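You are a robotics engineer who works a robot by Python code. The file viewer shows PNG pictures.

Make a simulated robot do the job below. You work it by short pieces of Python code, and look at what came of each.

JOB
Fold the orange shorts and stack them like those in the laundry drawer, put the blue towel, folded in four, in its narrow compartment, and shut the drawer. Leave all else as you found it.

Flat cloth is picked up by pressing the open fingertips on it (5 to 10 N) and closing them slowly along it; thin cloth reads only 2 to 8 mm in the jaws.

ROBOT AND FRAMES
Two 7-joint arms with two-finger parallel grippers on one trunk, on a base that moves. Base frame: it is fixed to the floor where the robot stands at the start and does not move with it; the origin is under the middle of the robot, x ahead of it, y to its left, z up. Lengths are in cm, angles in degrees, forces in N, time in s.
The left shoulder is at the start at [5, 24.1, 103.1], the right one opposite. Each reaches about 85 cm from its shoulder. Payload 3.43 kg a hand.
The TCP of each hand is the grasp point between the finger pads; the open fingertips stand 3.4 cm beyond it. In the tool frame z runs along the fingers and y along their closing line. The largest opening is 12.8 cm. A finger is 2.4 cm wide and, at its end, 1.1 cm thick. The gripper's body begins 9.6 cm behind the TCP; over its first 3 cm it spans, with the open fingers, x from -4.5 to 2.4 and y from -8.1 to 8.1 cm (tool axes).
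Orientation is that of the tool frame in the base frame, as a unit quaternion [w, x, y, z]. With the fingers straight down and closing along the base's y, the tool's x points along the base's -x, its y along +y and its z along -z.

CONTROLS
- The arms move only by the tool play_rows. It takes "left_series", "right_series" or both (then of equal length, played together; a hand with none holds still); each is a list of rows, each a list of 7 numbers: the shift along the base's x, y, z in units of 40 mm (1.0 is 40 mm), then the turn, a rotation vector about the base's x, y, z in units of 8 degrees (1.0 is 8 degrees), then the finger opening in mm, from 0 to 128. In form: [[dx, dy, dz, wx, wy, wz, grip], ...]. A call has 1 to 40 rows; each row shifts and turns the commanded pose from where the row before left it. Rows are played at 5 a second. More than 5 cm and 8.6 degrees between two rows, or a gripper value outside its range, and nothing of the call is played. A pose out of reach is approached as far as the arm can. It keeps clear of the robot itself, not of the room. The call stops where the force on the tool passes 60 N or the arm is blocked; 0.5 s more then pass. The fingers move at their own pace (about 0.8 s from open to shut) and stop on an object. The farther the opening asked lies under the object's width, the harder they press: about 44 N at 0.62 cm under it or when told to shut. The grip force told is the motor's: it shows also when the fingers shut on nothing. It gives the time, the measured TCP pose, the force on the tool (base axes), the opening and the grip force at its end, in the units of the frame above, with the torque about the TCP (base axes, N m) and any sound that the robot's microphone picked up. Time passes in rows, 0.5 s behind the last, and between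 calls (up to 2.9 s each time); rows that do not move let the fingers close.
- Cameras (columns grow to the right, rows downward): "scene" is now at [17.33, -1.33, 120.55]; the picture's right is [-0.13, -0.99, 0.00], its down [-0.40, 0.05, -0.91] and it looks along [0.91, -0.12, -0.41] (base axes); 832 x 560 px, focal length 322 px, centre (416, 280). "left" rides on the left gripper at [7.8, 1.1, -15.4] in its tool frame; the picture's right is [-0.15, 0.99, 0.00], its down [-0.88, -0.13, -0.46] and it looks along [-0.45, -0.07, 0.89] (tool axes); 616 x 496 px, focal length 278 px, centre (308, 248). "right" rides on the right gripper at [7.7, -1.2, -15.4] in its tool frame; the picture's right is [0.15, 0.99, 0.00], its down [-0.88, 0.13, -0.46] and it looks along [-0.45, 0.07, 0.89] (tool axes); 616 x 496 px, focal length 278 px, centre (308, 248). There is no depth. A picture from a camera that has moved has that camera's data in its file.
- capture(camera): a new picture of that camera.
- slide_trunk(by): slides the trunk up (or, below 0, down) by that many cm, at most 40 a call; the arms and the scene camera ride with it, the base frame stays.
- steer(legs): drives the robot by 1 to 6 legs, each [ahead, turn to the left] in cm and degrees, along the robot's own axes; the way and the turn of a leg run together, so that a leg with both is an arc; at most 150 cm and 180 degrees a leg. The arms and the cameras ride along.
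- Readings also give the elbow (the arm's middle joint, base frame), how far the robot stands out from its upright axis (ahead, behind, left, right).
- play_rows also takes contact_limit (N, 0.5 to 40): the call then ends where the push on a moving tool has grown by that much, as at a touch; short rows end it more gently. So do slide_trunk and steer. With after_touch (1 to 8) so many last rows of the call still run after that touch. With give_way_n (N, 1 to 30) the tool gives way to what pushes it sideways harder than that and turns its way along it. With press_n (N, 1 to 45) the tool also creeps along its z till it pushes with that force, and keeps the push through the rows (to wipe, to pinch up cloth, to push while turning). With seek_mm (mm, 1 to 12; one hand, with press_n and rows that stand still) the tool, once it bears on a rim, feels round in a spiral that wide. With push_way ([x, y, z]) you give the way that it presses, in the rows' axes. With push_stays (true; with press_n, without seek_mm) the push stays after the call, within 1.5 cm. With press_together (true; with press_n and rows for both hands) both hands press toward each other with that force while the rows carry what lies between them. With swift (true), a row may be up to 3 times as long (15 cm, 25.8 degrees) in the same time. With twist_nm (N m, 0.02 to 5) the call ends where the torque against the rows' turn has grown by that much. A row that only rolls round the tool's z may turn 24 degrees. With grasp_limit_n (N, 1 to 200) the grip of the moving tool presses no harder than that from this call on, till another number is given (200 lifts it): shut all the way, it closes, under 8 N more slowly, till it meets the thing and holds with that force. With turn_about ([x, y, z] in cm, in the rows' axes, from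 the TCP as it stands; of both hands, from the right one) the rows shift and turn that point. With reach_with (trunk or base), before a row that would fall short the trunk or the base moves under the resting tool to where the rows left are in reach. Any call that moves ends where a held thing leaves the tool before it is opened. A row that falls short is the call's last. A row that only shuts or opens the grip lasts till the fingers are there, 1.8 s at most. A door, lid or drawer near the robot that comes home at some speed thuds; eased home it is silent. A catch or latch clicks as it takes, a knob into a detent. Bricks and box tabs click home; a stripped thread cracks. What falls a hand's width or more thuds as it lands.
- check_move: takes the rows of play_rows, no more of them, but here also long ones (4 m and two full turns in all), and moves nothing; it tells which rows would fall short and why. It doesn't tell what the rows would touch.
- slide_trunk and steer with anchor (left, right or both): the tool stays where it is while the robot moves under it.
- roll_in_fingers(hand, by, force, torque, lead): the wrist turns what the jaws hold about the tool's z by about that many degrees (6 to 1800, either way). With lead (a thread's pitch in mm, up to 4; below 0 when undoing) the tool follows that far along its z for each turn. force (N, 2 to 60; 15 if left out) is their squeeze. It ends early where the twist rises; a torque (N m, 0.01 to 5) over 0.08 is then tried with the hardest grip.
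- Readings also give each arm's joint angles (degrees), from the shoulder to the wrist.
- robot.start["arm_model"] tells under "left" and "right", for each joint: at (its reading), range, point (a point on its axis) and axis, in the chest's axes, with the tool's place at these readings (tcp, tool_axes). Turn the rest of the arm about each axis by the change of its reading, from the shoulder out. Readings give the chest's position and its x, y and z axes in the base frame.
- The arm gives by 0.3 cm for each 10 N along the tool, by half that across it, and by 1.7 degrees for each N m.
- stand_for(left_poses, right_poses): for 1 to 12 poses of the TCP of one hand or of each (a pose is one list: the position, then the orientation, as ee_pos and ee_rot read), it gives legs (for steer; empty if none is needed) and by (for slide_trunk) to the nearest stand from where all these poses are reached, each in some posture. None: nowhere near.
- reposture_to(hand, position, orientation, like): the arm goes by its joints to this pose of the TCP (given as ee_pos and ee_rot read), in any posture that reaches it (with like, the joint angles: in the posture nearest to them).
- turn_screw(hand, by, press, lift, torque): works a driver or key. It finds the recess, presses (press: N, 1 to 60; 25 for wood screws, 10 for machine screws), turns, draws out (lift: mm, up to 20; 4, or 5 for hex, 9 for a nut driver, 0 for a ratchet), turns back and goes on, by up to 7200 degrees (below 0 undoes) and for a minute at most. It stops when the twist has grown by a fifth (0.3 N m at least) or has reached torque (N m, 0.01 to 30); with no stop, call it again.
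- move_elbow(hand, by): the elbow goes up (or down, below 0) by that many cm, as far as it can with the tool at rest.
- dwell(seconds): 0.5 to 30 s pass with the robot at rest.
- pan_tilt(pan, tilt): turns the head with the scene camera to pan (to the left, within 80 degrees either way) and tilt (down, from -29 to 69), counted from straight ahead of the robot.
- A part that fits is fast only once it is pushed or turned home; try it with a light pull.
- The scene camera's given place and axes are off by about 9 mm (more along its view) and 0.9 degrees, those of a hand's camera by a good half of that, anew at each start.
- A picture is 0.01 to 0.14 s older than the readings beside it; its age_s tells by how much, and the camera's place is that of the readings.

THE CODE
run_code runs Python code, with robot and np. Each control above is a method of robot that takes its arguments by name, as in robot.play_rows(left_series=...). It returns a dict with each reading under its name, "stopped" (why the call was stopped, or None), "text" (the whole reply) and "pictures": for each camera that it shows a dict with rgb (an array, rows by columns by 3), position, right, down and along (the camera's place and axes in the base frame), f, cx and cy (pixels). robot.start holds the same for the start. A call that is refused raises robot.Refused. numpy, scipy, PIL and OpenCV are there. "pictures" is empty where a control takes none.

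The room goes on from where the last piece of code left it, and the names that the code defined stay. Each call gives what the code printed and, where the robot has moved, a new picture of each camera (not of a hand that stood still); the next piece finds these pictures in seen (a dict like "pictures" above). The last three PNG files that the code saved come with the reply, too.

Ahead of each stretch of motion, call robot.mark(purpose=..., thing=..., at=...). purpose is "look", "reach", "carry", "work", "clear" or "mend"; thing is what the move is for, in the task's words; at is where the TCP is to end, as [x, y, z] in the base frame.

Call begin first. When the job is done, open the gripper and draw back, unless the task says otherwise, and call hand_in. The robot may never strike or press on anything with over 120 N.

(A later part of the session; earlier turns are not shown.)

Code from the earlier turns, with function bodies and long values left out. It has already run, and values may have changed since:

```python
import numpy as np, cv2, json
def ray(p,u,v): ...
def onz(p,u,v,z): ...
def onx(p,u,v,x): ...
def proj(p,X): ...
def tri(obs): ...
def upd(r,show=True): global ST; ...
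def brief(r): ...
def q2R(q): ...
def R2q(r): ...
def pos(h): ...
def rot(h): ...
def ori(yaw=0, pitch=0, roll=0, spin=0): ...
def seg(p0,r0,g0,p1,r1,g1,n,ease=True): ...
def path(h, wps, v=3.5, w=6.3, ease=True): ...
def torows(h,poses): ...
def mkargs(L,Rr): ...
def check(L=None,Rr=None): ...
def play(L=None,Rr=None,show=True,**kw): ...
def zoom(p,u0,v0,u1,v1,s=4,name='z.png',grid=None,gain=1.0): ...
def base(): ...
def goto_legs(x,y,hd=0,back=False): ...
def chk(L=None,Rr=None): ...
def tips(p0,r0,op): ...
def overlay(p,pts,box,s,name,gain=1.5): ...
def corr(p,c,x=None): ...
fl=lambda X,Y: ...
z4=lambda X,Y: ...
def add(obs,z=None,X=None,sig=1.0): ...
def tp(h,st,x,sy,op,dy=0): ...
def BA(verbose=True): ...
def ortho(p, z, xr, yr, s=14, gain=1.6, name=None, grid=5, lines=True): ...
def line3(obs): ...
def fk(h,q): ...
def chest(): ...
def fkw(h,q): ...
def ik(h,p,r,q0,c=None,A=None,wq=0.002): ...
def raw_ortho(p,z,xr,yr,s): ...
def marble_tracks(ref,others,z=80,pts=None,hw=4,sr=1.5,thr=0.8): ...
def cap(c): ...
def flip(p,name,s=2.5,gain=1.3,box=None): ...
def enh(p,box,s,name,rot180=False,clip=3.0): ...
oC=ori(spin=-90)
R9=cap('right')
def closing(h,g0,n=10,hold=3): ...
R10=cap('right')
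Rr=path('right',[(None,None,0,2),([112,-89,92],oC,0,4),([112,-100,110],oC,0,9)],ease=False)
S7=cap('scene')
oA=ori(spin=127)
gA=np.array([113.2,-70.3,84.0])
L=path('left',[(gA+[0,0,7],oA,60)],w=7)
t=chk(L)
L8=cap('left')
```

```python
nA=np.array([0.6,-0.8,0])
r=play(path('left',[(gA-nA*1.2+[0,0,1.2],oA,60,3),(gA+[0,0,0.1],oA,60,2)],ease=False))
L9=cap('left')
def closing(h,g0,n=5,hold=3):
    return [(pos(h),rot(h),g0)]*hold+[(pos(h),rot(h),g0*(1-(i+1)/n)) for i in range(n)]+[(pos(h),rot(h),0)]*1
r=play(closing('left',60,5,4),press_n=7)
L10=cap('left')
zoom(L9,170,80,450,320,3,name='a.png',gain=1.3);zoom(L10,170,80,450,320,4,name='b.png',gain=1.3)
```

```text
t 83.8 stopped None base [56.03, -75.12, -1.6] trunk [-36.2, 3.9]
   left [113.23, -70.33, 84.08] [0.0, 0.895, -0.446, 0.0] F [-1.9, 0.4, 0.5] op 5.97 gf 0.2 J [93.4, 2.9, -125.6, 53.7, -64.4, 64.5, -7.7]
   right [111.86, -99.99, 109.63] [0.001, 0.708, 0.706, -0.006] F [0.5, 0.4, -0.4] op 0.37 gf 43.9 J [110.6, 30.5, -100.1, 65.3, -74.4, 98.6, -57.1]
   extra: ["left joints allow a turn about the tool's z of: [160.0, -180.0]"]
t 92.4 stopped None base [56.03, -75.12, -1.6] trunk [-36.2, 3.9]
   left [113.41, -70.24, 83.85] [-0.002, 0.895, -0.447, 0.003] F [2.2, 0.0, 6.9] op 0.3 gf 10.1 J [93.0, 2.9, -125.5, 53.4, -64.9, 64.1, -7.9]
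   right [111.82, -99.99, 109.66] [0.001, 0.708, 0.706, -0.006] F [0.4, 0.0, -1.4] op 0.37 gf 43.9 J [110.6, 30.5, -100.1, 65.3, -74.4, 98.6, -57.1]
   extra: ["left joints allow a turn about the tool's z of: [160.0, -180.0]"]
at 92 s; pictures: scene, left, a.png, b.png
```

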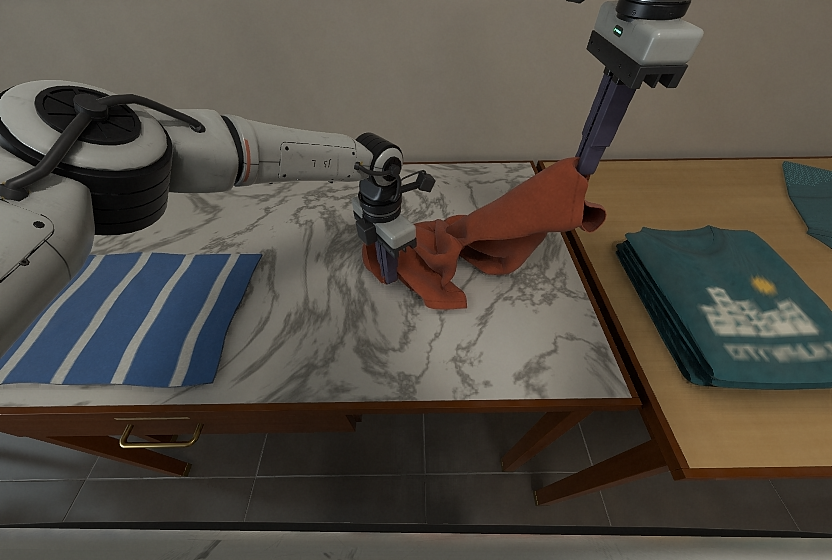

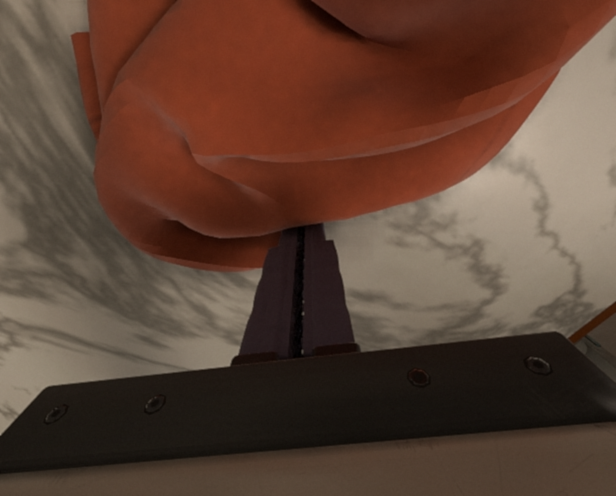

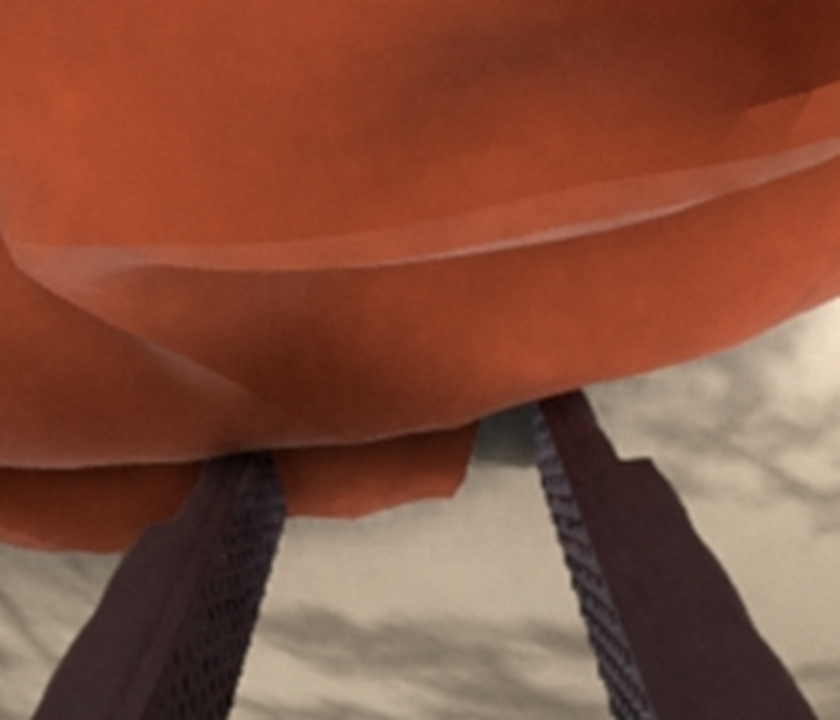

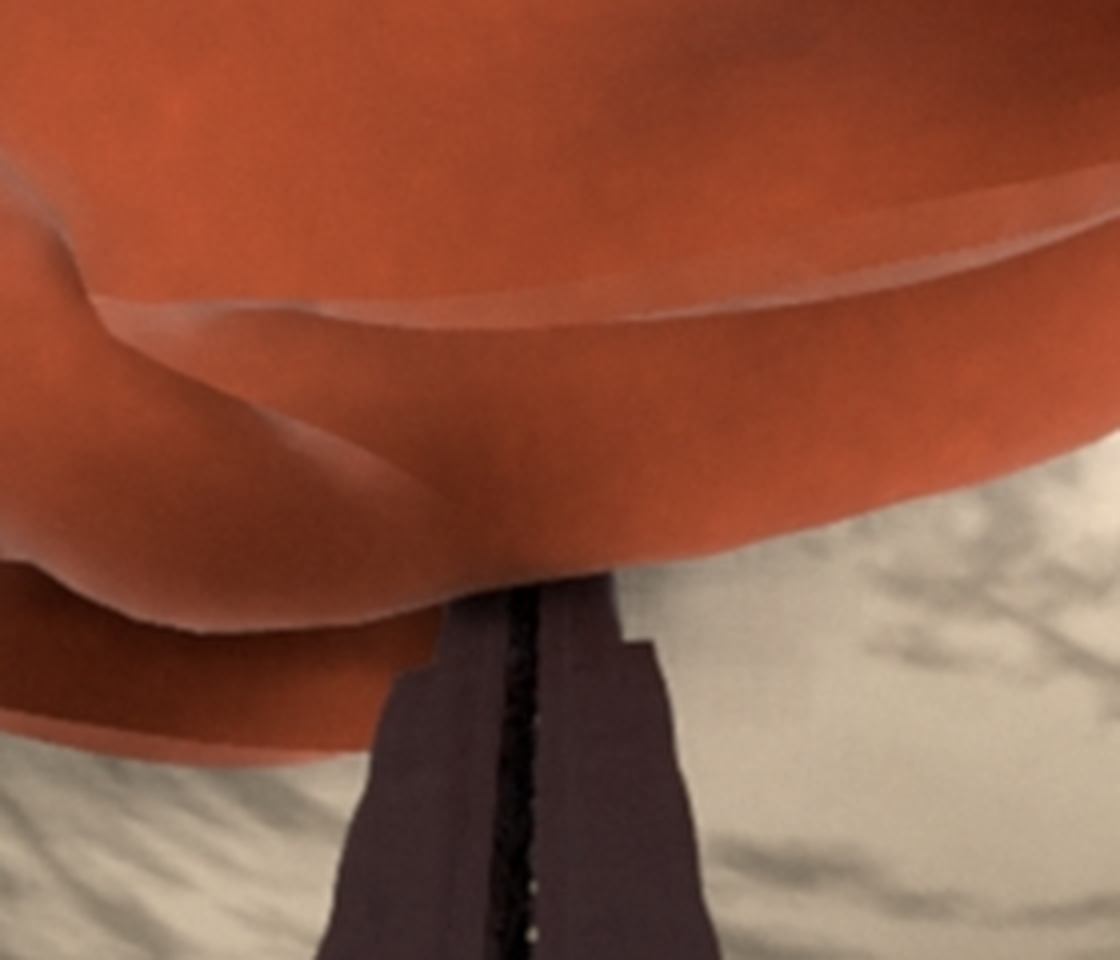

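```python
oL=ori(spin=90);oR=ori(spin=-90)
L=path('left',[(None,None,0,2),(pos('left')+[-1,3,3],oA,0,2),([107,-53,112],oL,0,12)],ease=False)
Rr=path('right',[(None,None,0,4),([107,-97,112],oR,0,12)]);t=chk(L,Rr);print(t)
if t.startswith('every'):
    robot.mark(purpose='work',thing='orange shorts',at=[107,-53,112])
    play(L,Rr)
S8=cap('scene');zoom(S8,220,110,620,380,4,name='a.png',grid=20,gain=1.8)
```

```text
every row is in reach
t 96.2 stopped None base [56.03, -75.12, -1.6] trunk [-36.2, 3.9]
   left [106.92, -53.01, 111.62] [-0.002, -0.707, 0.708, 0.006] F [0.2, -0.8, -2.1] op 0.29 gf 9.7 J [127.0, 36.5, -117.3, 82.9, -60.8, 91.3, -49.3]
   right [107.13, -97.02, 112.0] [-0.004, 0.708, 0.706, -0.001] F [1.6, -1.6, -1.6] op 0.37 gf 43.9 J [114.3, 34.1, -97.6, 78.5, -71.1, 100.1, -46.6]
   extra: ["left joints allow a turn about the tool's z of: [120.0, -230.0]", "right joints allow a turn about the tool's z of: [230.0, -120.0]"]
at 97 s; pictures: scene, right, left, a.png
```

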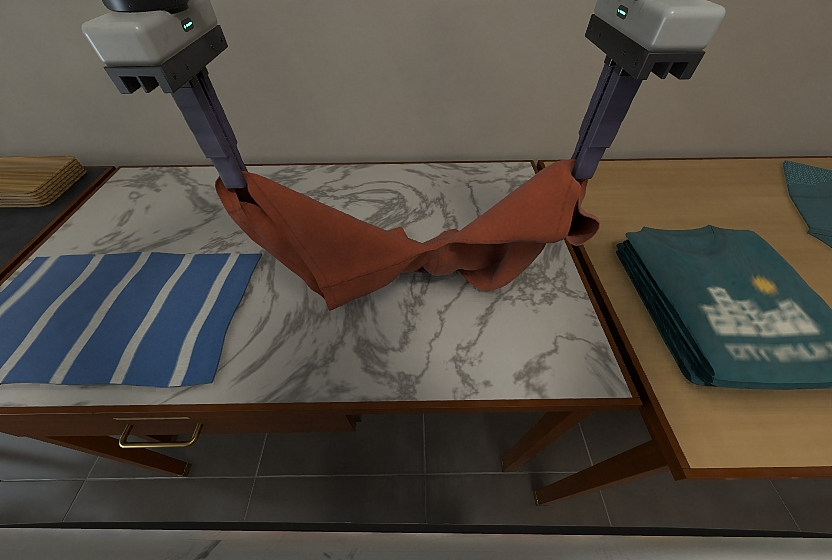

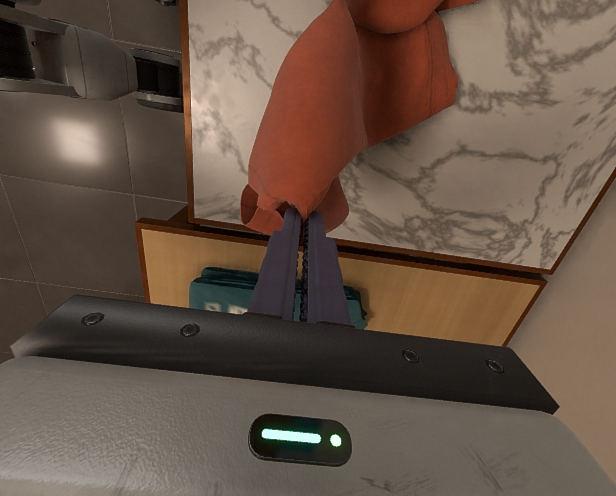

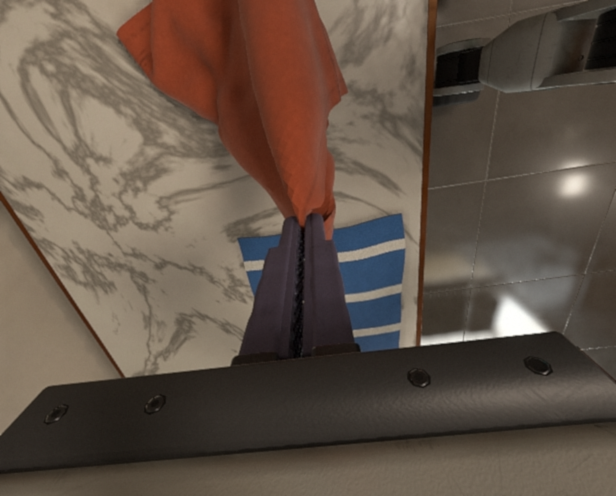

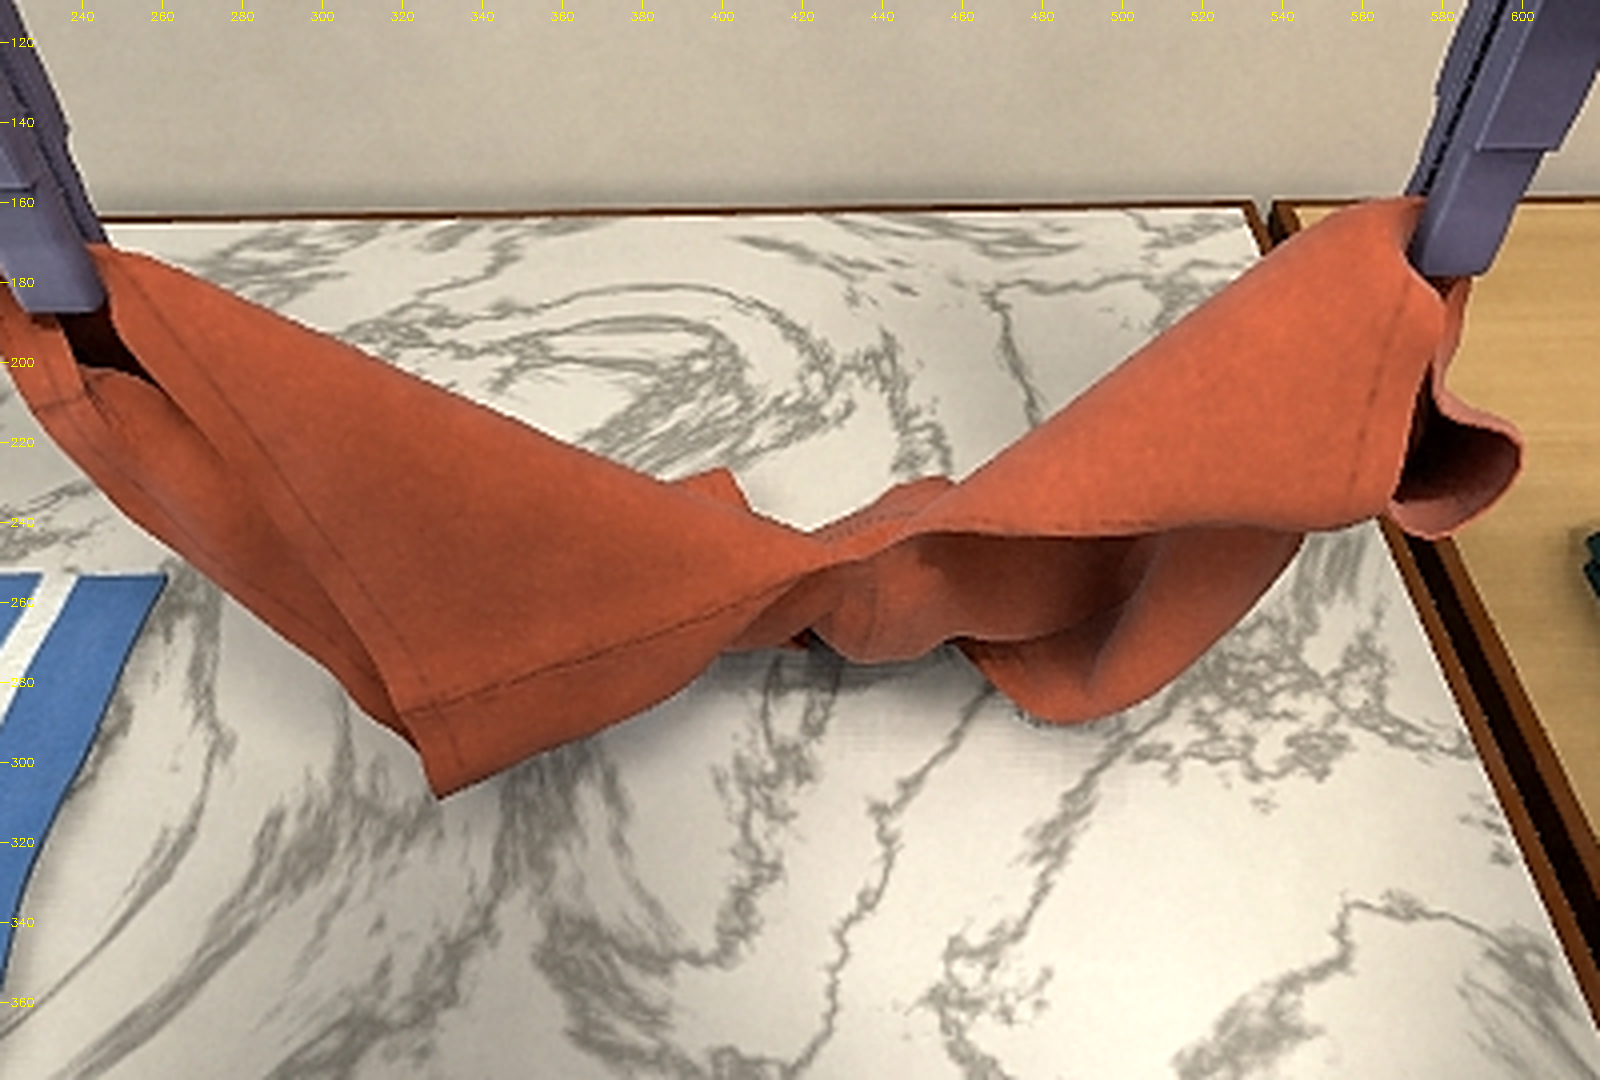

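```python
R11=cap('right');L11=cap('left')
enh(R11,(220,0,500,260),5,'a.png');enh(L11,(100,0,370,260),5,'b.png')
print('waist corner L',tri([(S8,401,226),(L11,118,33)]),onz(L11,118,33,80.5))
print('waist R',onz(R11,457,100,80.5),onz(R11,437,12,80.5),onz(S8,456,229,80.5))
```

```text
waist corner L (array([128.02, -72.34,  81.5 ]), [[-1.0, 0.7], [-2.2, -2.3]]) [128.35 -72.33  80.5 ]
waist R [127.87 -85.1   80.5 ] [121.28 -75.69  80.5 ] [127.96 -85.56  80.5 ]
at 97 s; pictures: a.png, b.png
```

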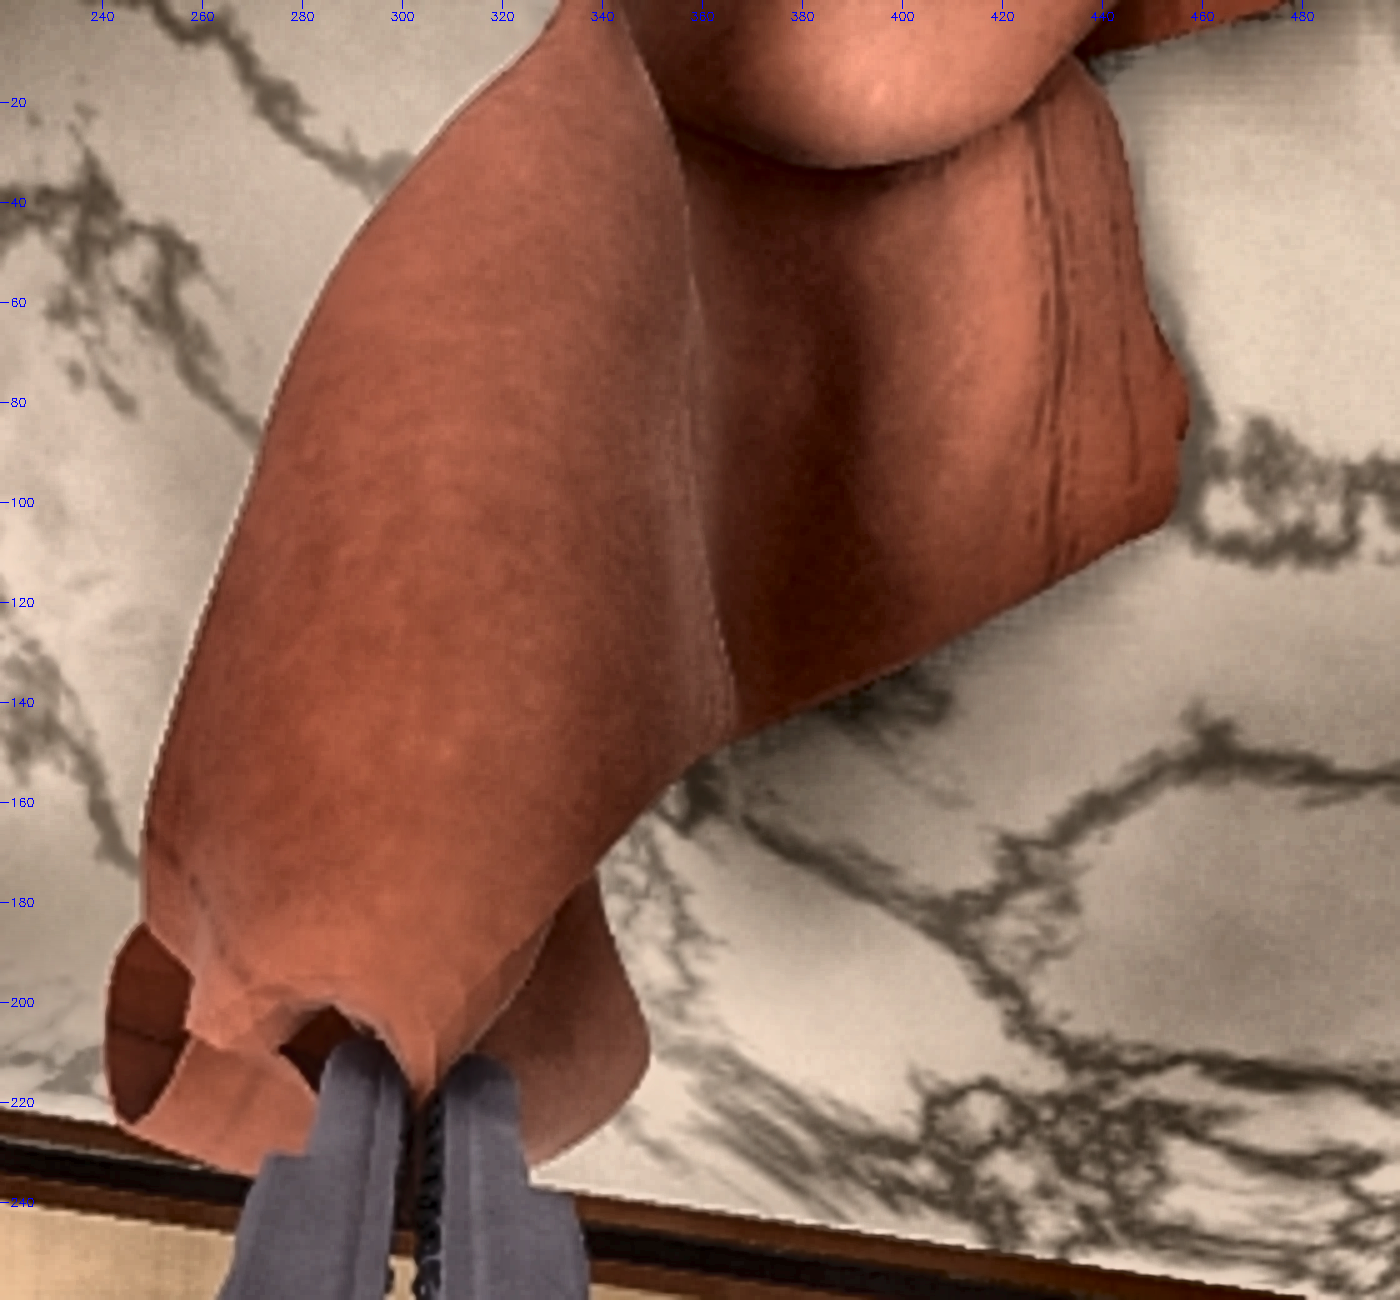

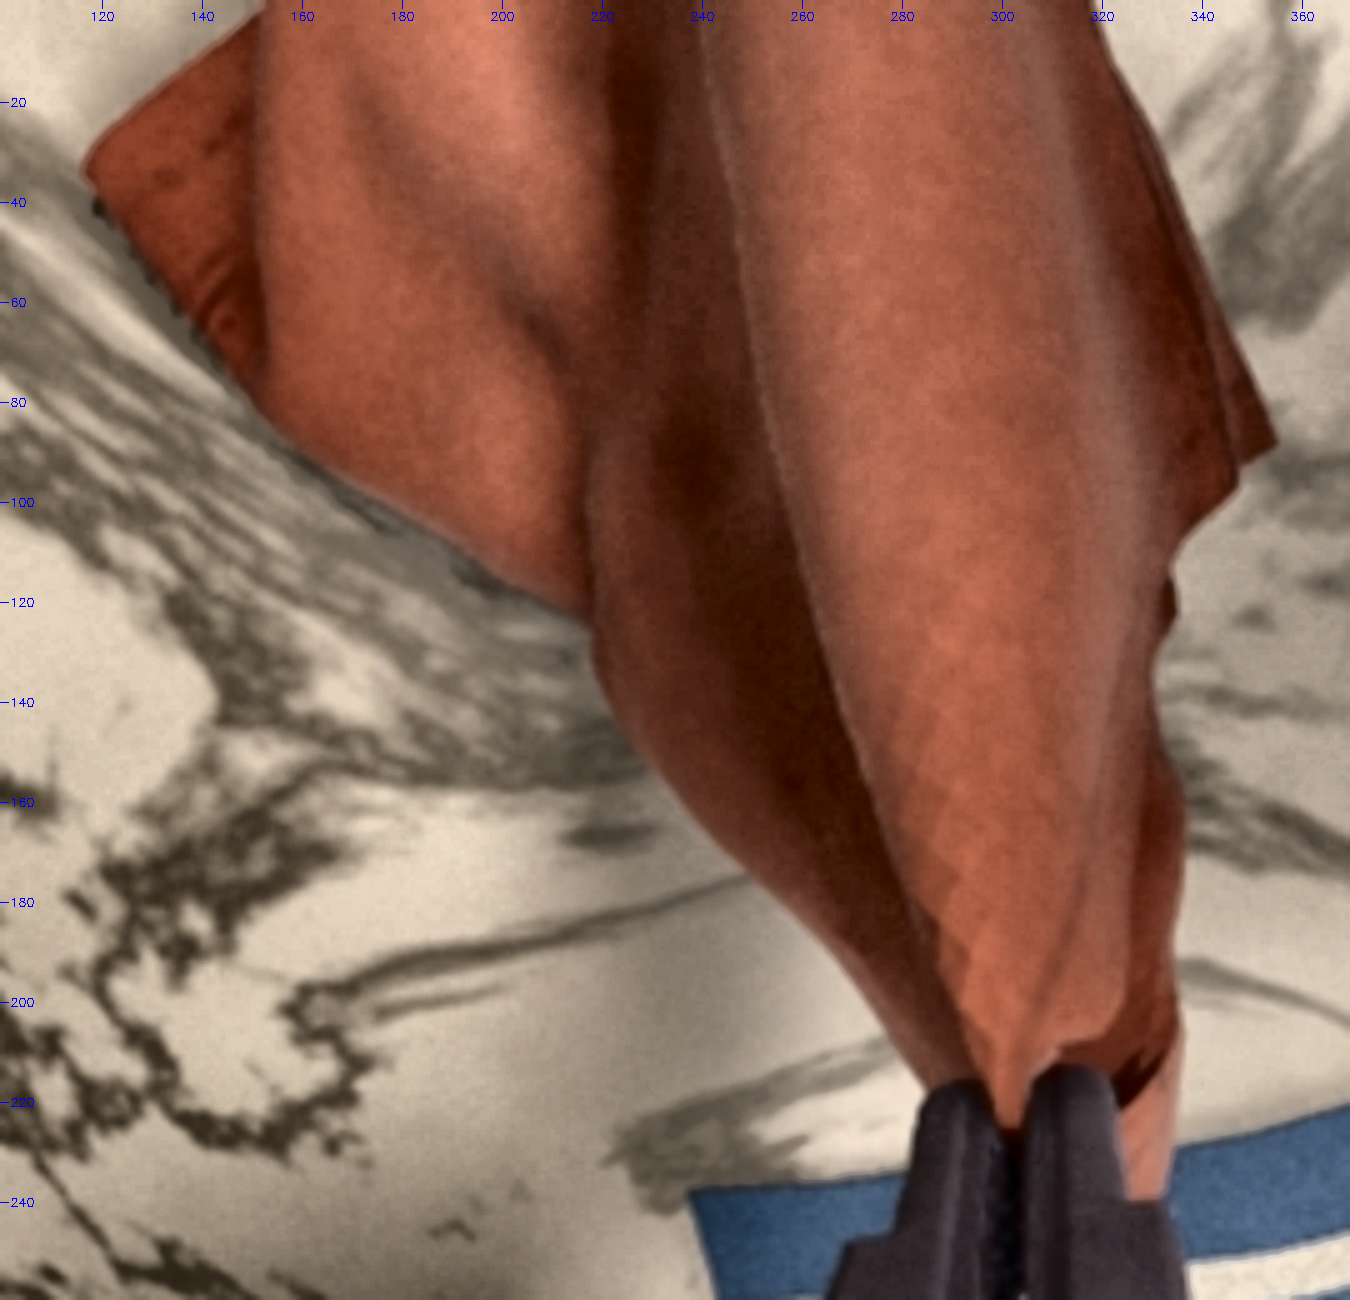

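```python
for z in (134,132,130):
    L=path('left',[([104,-50,z],ori(spin=90,pitch=20),0)],v=3)
    Rr=path('right',[([104,-100,z],ori(spin=-90,pitch=20),0)],v=3);t=chk(L,Rr);print(z,t[:200])
    if t.startswith('every'):
        robot.mark(purpose='work',thing='orange shorts',at=[104,-50,z])
        play(L,Rr);break
S9=cap('scene');zoom(S9,170,0,670,400,3,name='a.png',grid=20,gain=1.8)
```

```text
134 every row is in reach
t 99.4 stopped None base [56.03, -75.12, -1.6] trunk [-36.2, 3.9]
   left [103.95, -49.98, 134.01] [0.123, -0.695, 0.697, -0.127] F [-1.2, -1.4, -0.8] op 0.29 gf 9.7 J [149.3, 38.5, -109.7, 76.3, -62.5, 102.7, -53.2]
   right [103.92, -99.96, 133.98] [0.127, 0.694, 0.697, 0.125] F [1.3, 1.1, -3.2] op 0.37 gf 43.6 J [141.3, 35.4, -98.2, 73.8, -68.1, 106.1, -51.7]
   extra: ["left joints allow a turn about the tool's z of: [120.0, -230.0]", "right joints allow a turn about the tool's z of: [240.0, -120.0]"]
at 100 s; pictures: scene, right, left, a.png
```

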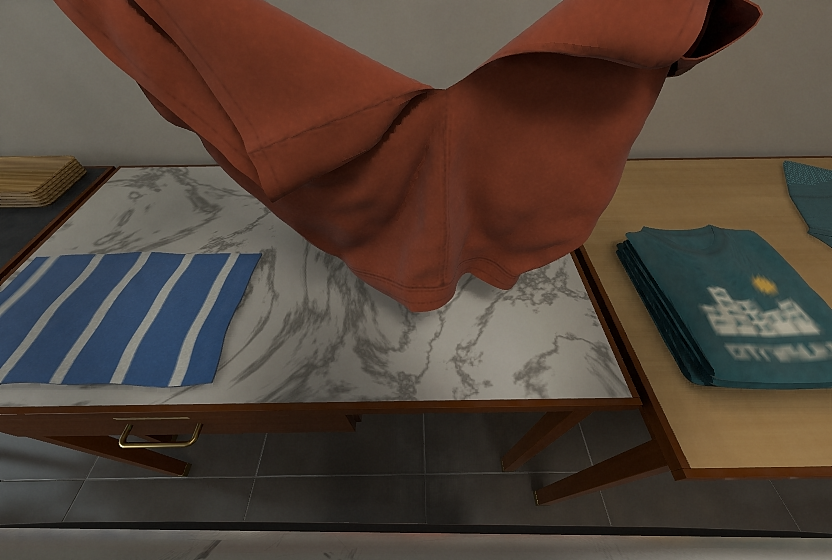

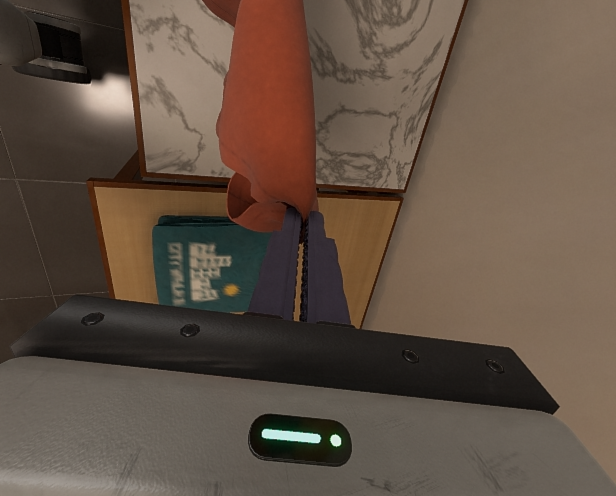

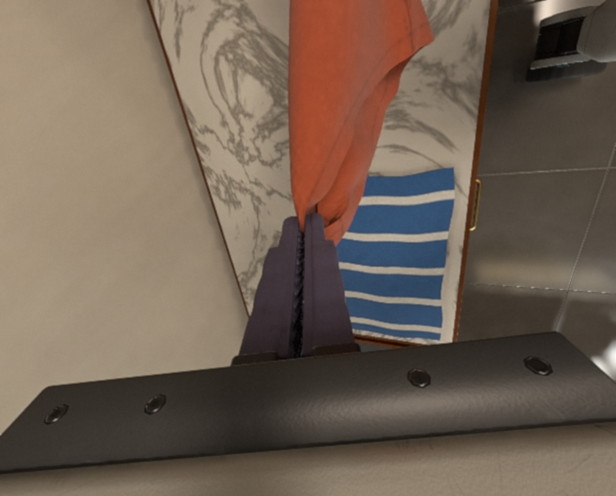

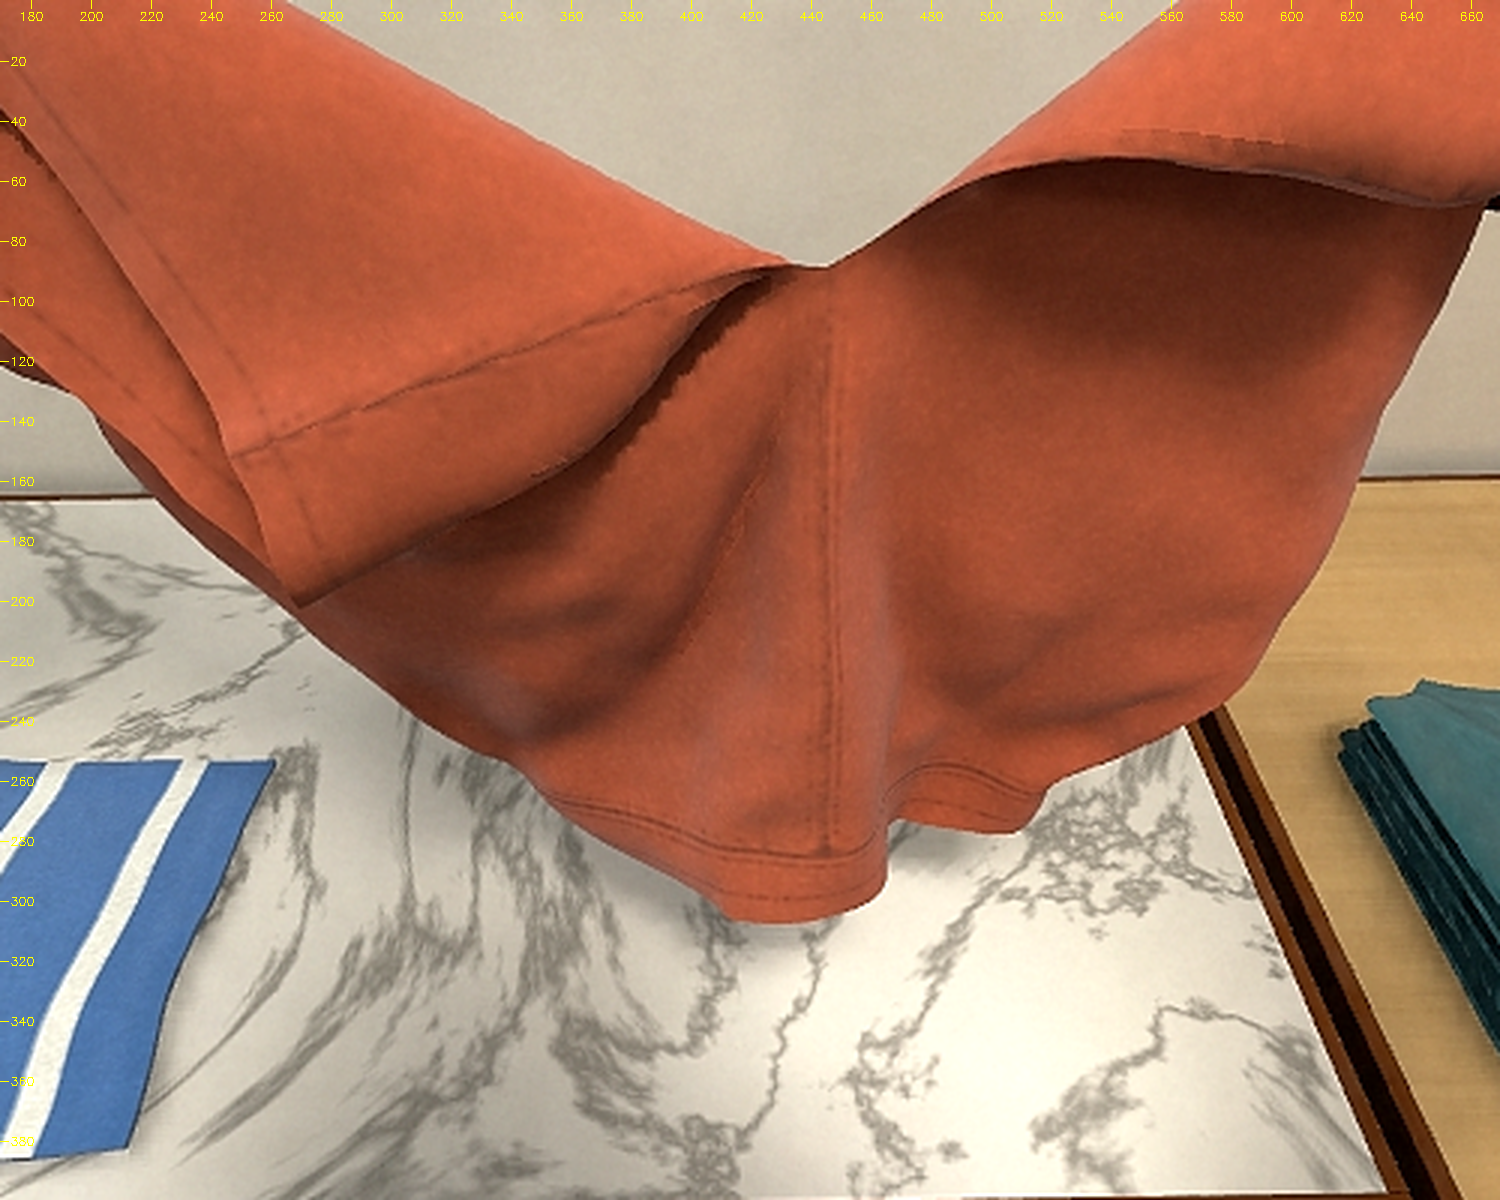

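```python
print(onx(S9,430,307,102),onx(S9,510,277,106),onx(S9,440,88,105))
def two(wl,wr,**k): return path('left',wl,**k),path('right',wr,**k)
def oLp(p): return ori(spin=90,pitch=p)
def oRp(p): return ori(spin=-90,pitch=p)
W=[([97,130],20,4),([104,119],20,5),([116,103],25,7),([128,88],32,7)]
L,Rr=two([([x,-52.5,z],oLp(p),0,n) for (x,z),p,n in W],[([x,-100.5,z],oRp(p),0,n) for (x,z),p,n in W],ease=False)
t=chk(L,Rr);print(t)
if t.startswith('every'):
    robot.mark(purpose='work',thing='orange shorts',at=[128,-52.5,88])
    play(L,Rr)
S10=cap('scene');zoom(S10,250,150,620,410,4,name='a.png',grid=20,gain=1.8)
```

```text
[102.   -78.14  86.06] [106.   -92.15  88.93] [105.   -78.5  119.55]
every row is in reach
t 109.3 stopped None base [56.03, -75.12, -1.6] trunk [-36.2, 3.9]
   left [127.85, -52.55, 88.02] [-0.196, 0.68, -0.679, 0.194] F [-0.2, -1.6, -0.4] op 0.29 gf 9.2 J [94.2, 25.0, -123.9, 59.6, -94.1, 39.4, -43.8]
   right [127.89, -100.5, 88.04] [0.194, 0.679, 0.681, 0.193] F [-1.9, 0.4, -0.5] op 0.36 gf 43.6 J [88.3, 24.4, -111.9, 53.8, -97.2, 43.7, -52.8]
   extra: ["left joints allow a turn about the tool's z of: [120.0, -220.0]", "right joints allow a turn about the tool's z of: [230.0, -120.0]"]
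at 110 s; pictures: scene, right, left, a.png
```

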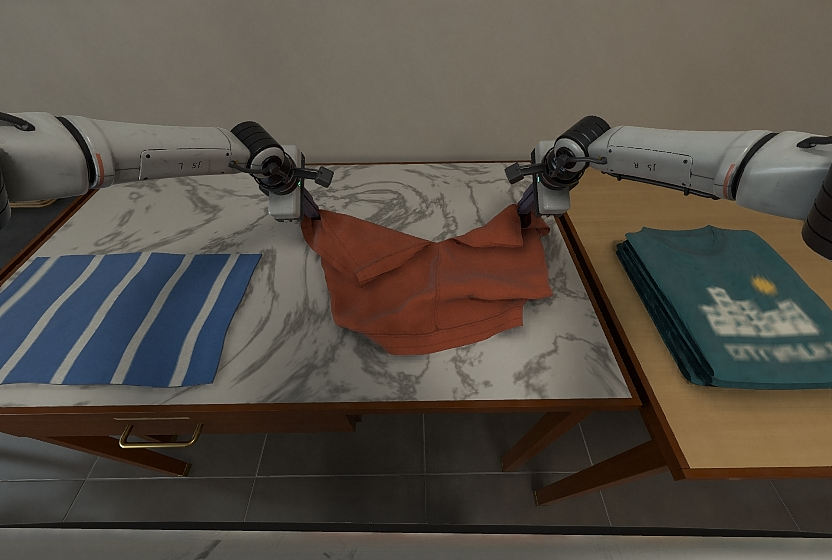

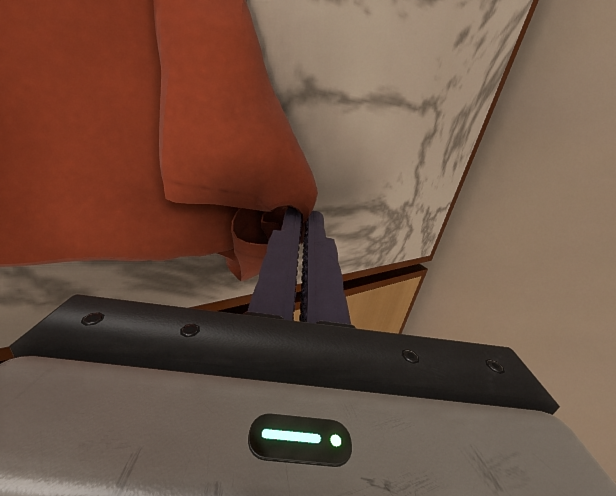

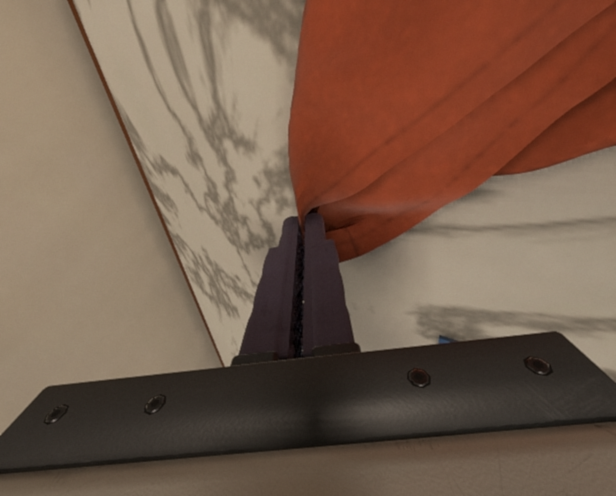

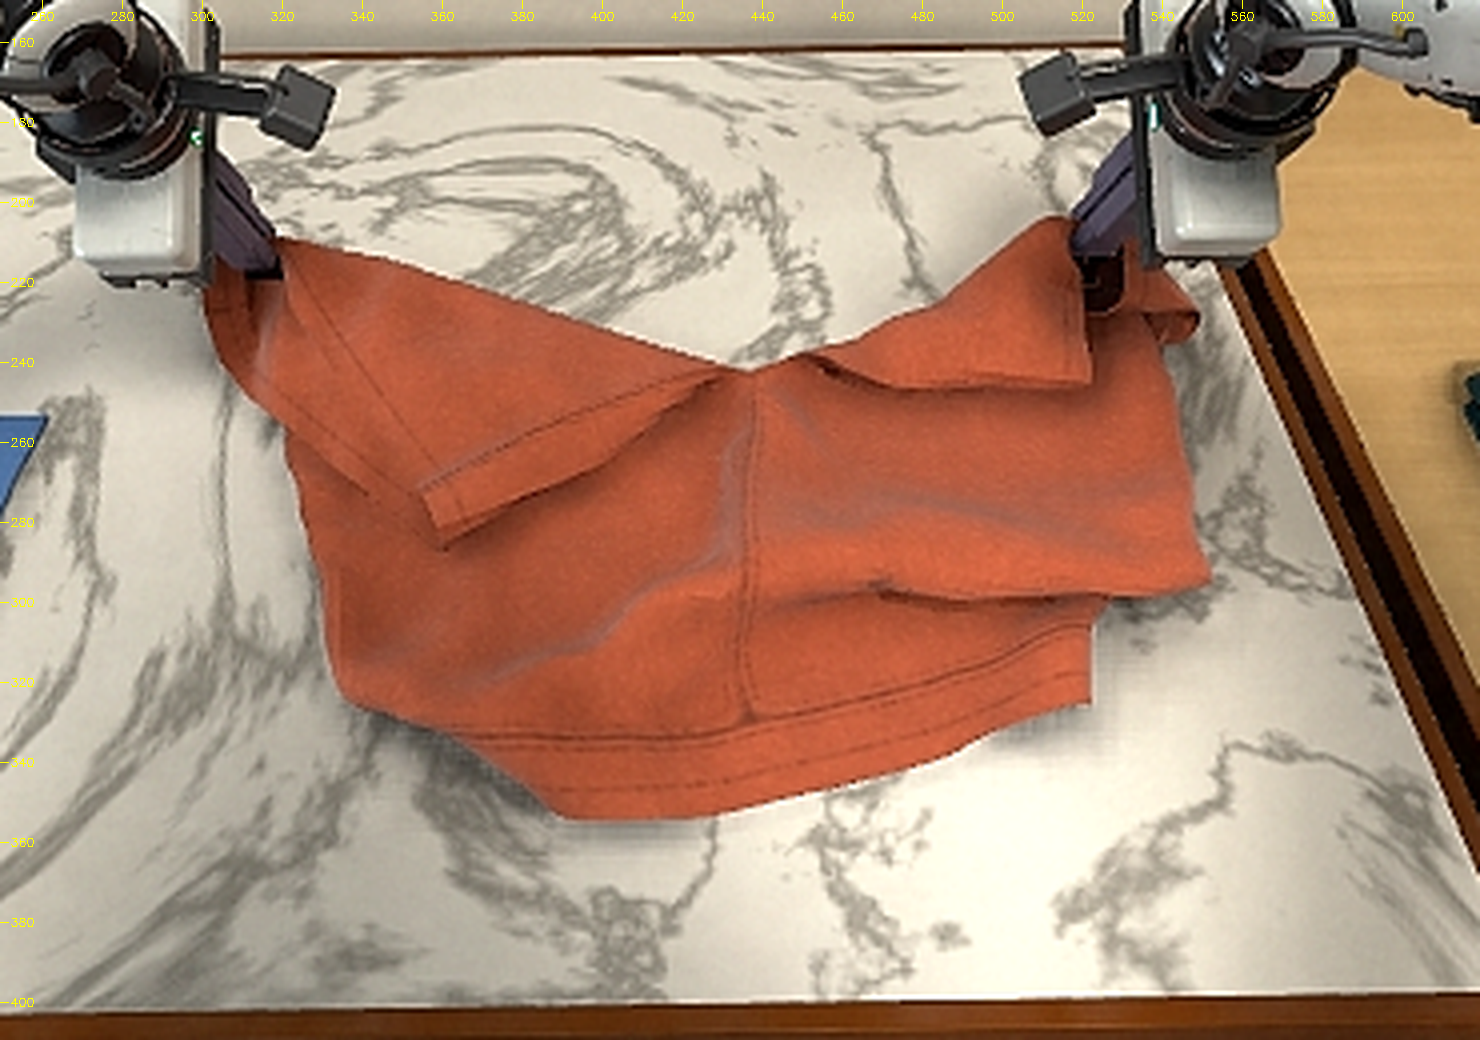

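```python
W=[([126,100],32,4),([121,118],35,6),([120,135],42,6)]
ys=[(-53,-100),(-54.5,-98),(-55.5,-96.5)]
L,Rr=two([([x,y[0],z],oLp(p),0,n) for ((x,z),p,n),y in zip(W,ys)],[([x,y[1],z],oRp(p),0,n) for ((x,z),p,n),y in zip(W,ys)],ease=False)
t=chk(L,Rr);print(t)
if t.startswith('every'):
    robot.mark(purpose='mend',thing='orange shorts',at=[120,-55.5,135])
    play(L,Rr)
S11=cap('scene');zoom(S11,250,0,620,330,4,name='a.png',grid=20,gain=1.8)
```

```text
every row is in reach
t 113.6 stopped None base [56.02, -75.12, -1.6] trunk [-36.2, 3.9]
   left [120.1, -55.51, 134.97] [0.252, -0.659, 0.661, -0.253] F [-1.2, -1.4, 0.9] op 0.29 gf 9.7 J [137.4, 25.7, -108.9, 61.7, -78.2, 78.4, -55.0]
   right [120.06, -96.57, 134.93] [0.253, 0.66, 0.66, 0.253] F [-0.8, 0.9, -3.5] op 0.36 gf 43.5 J [131.6, 24.1, -98.8, 58.3, -84.7, 81.7, -57.3]
   extra: ["left joints allow a turn about the tool's z of: [110.0, -230.0]", "right joints allow a turn about the tool's z of: [230.0, -110.0]"]
at 114 s; pictures: scene, right, left, a.png
```

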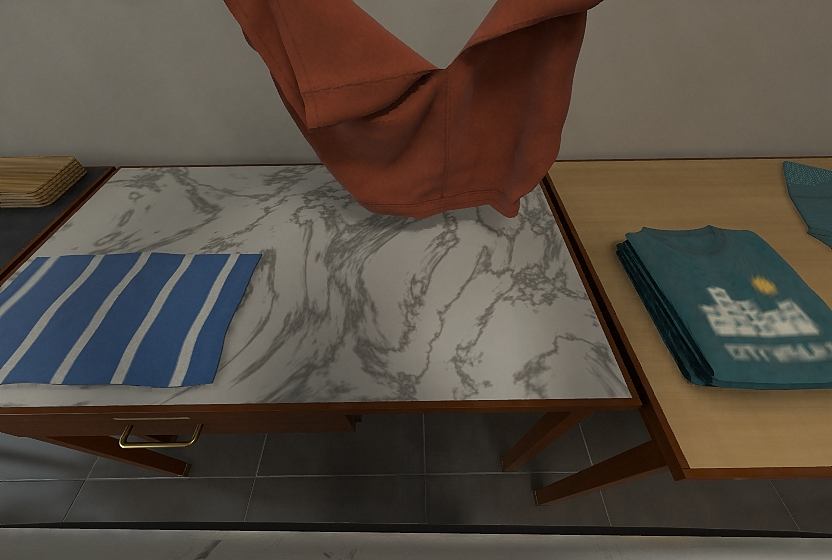

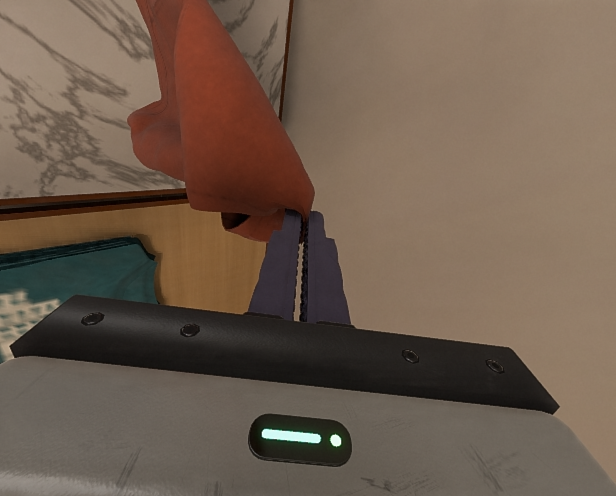

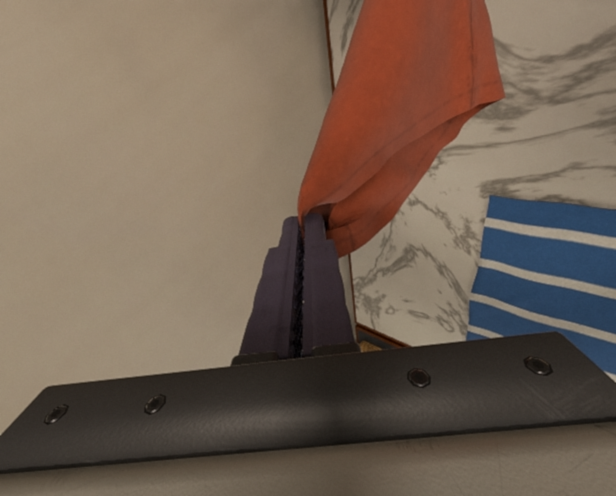

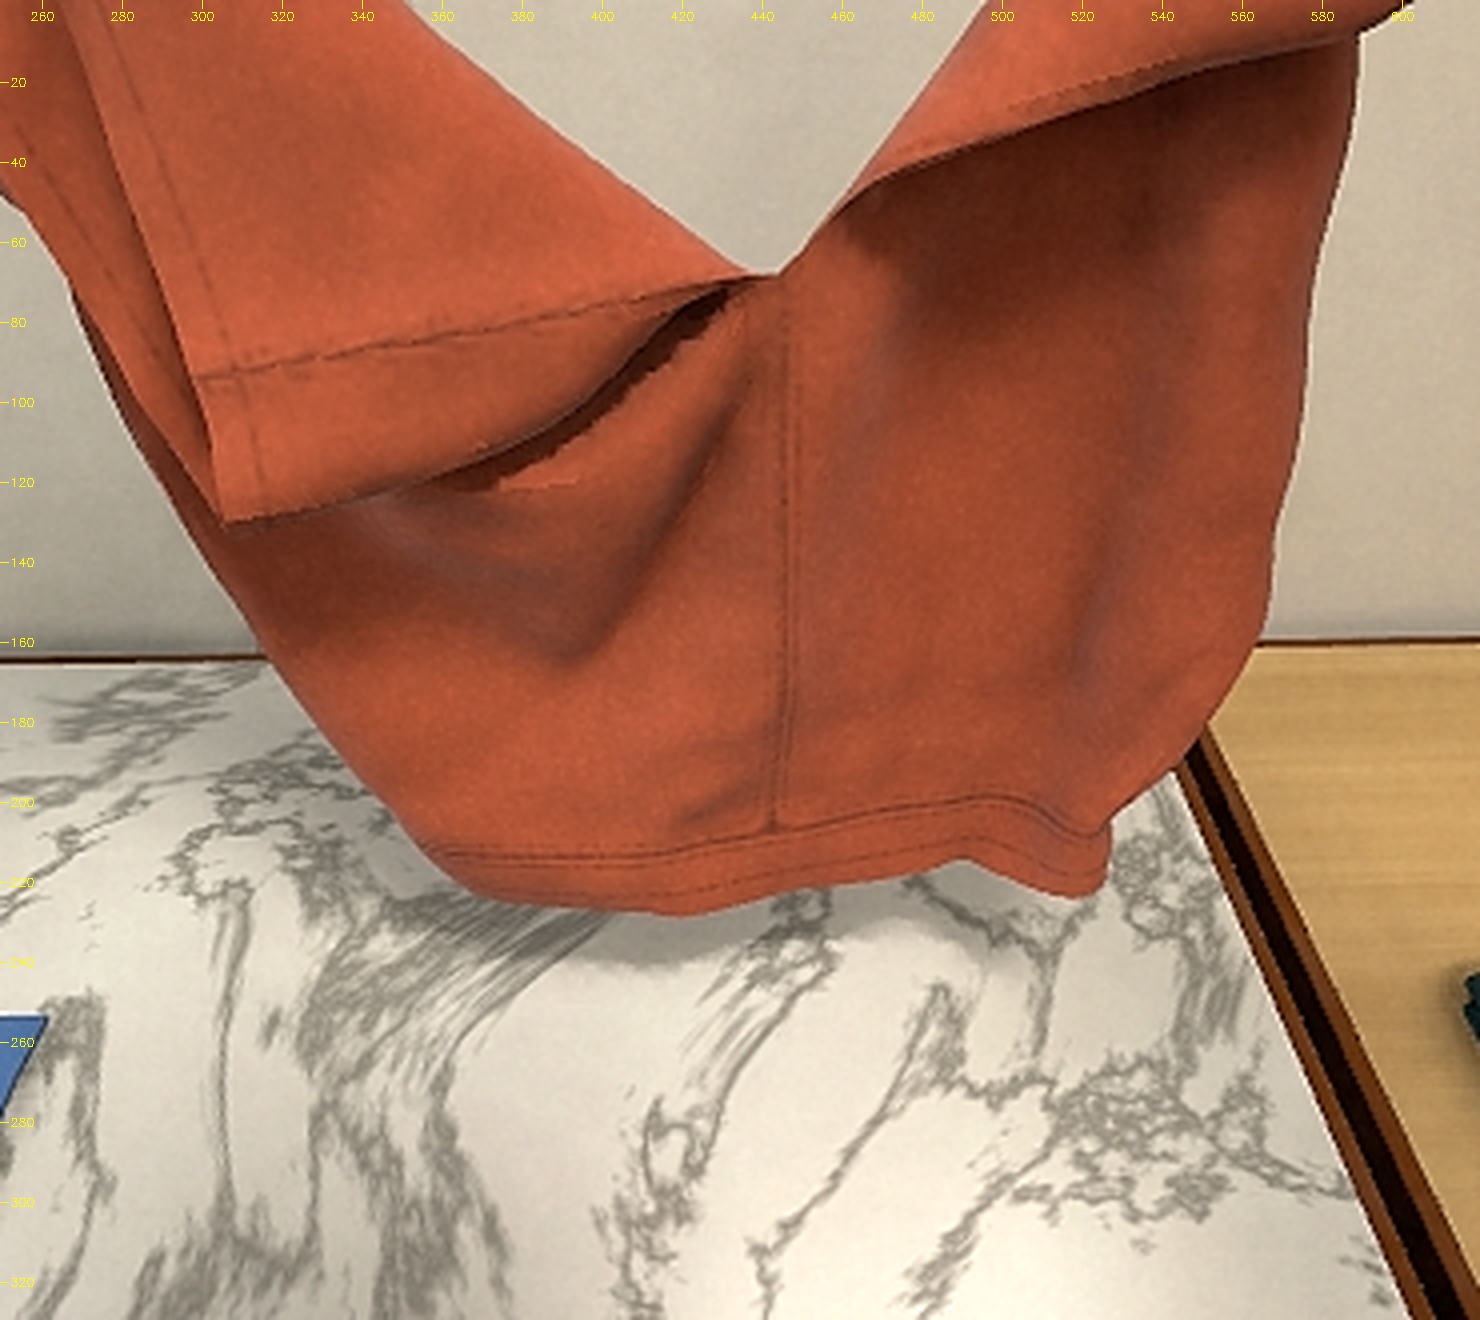

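```python
W=[([117,129],38,3),([100,122],25,7),([89,111],12,6),([90,98],8,5)]
L,Rr=two([([x,-55.5,z],oLp(p),0,n) for (x,z),p,n in W],[([x,-96.5,z],oRp(p),0,n) for (x,z),p,n in W],ease=False)
t=chk(L,Rr);print(t)
if t.startswith('every'):
    robot.mark(purpose='work',thing='orange shorts',at=[90,-55.5,98])
    play(L,Rr)
S12=cap('scene');zoom(S12,250,190,620,450,4,name='a.png',grid=20,gain=1.8)
```

```text
every row is in reach
t 123.0 stopped None base [56.03, -75.12, -1.6] trunk [-36.2, 3.9]
   left [89.96, -55.45, 98.01] [-0.051, 0.707, -0.704, 0.052] F [-0.6, -1.7, 0.1] op 0.29 gf 9.8 J [128.8, 52.7, -126.7, 138.4, -86.2, 69.3, -9.2]
   right [89.98, -96.54, 97.93] [0.05, 0.707, 0.704, 0.051] F [0.9, 0.1, -1.3] op 0.36 gf 43.4 J [118.2, 55.3, -115.7, 136.2, -88.5, 75.5, -13.1]
   extra: ["left joints allow a turn about the tool's z of: [160.0, -180.0]", "right joints allow a turn about the tool's z of: [180.0, -160.0]"]
at 124 s; pictures: scene, right, left, a.png
```

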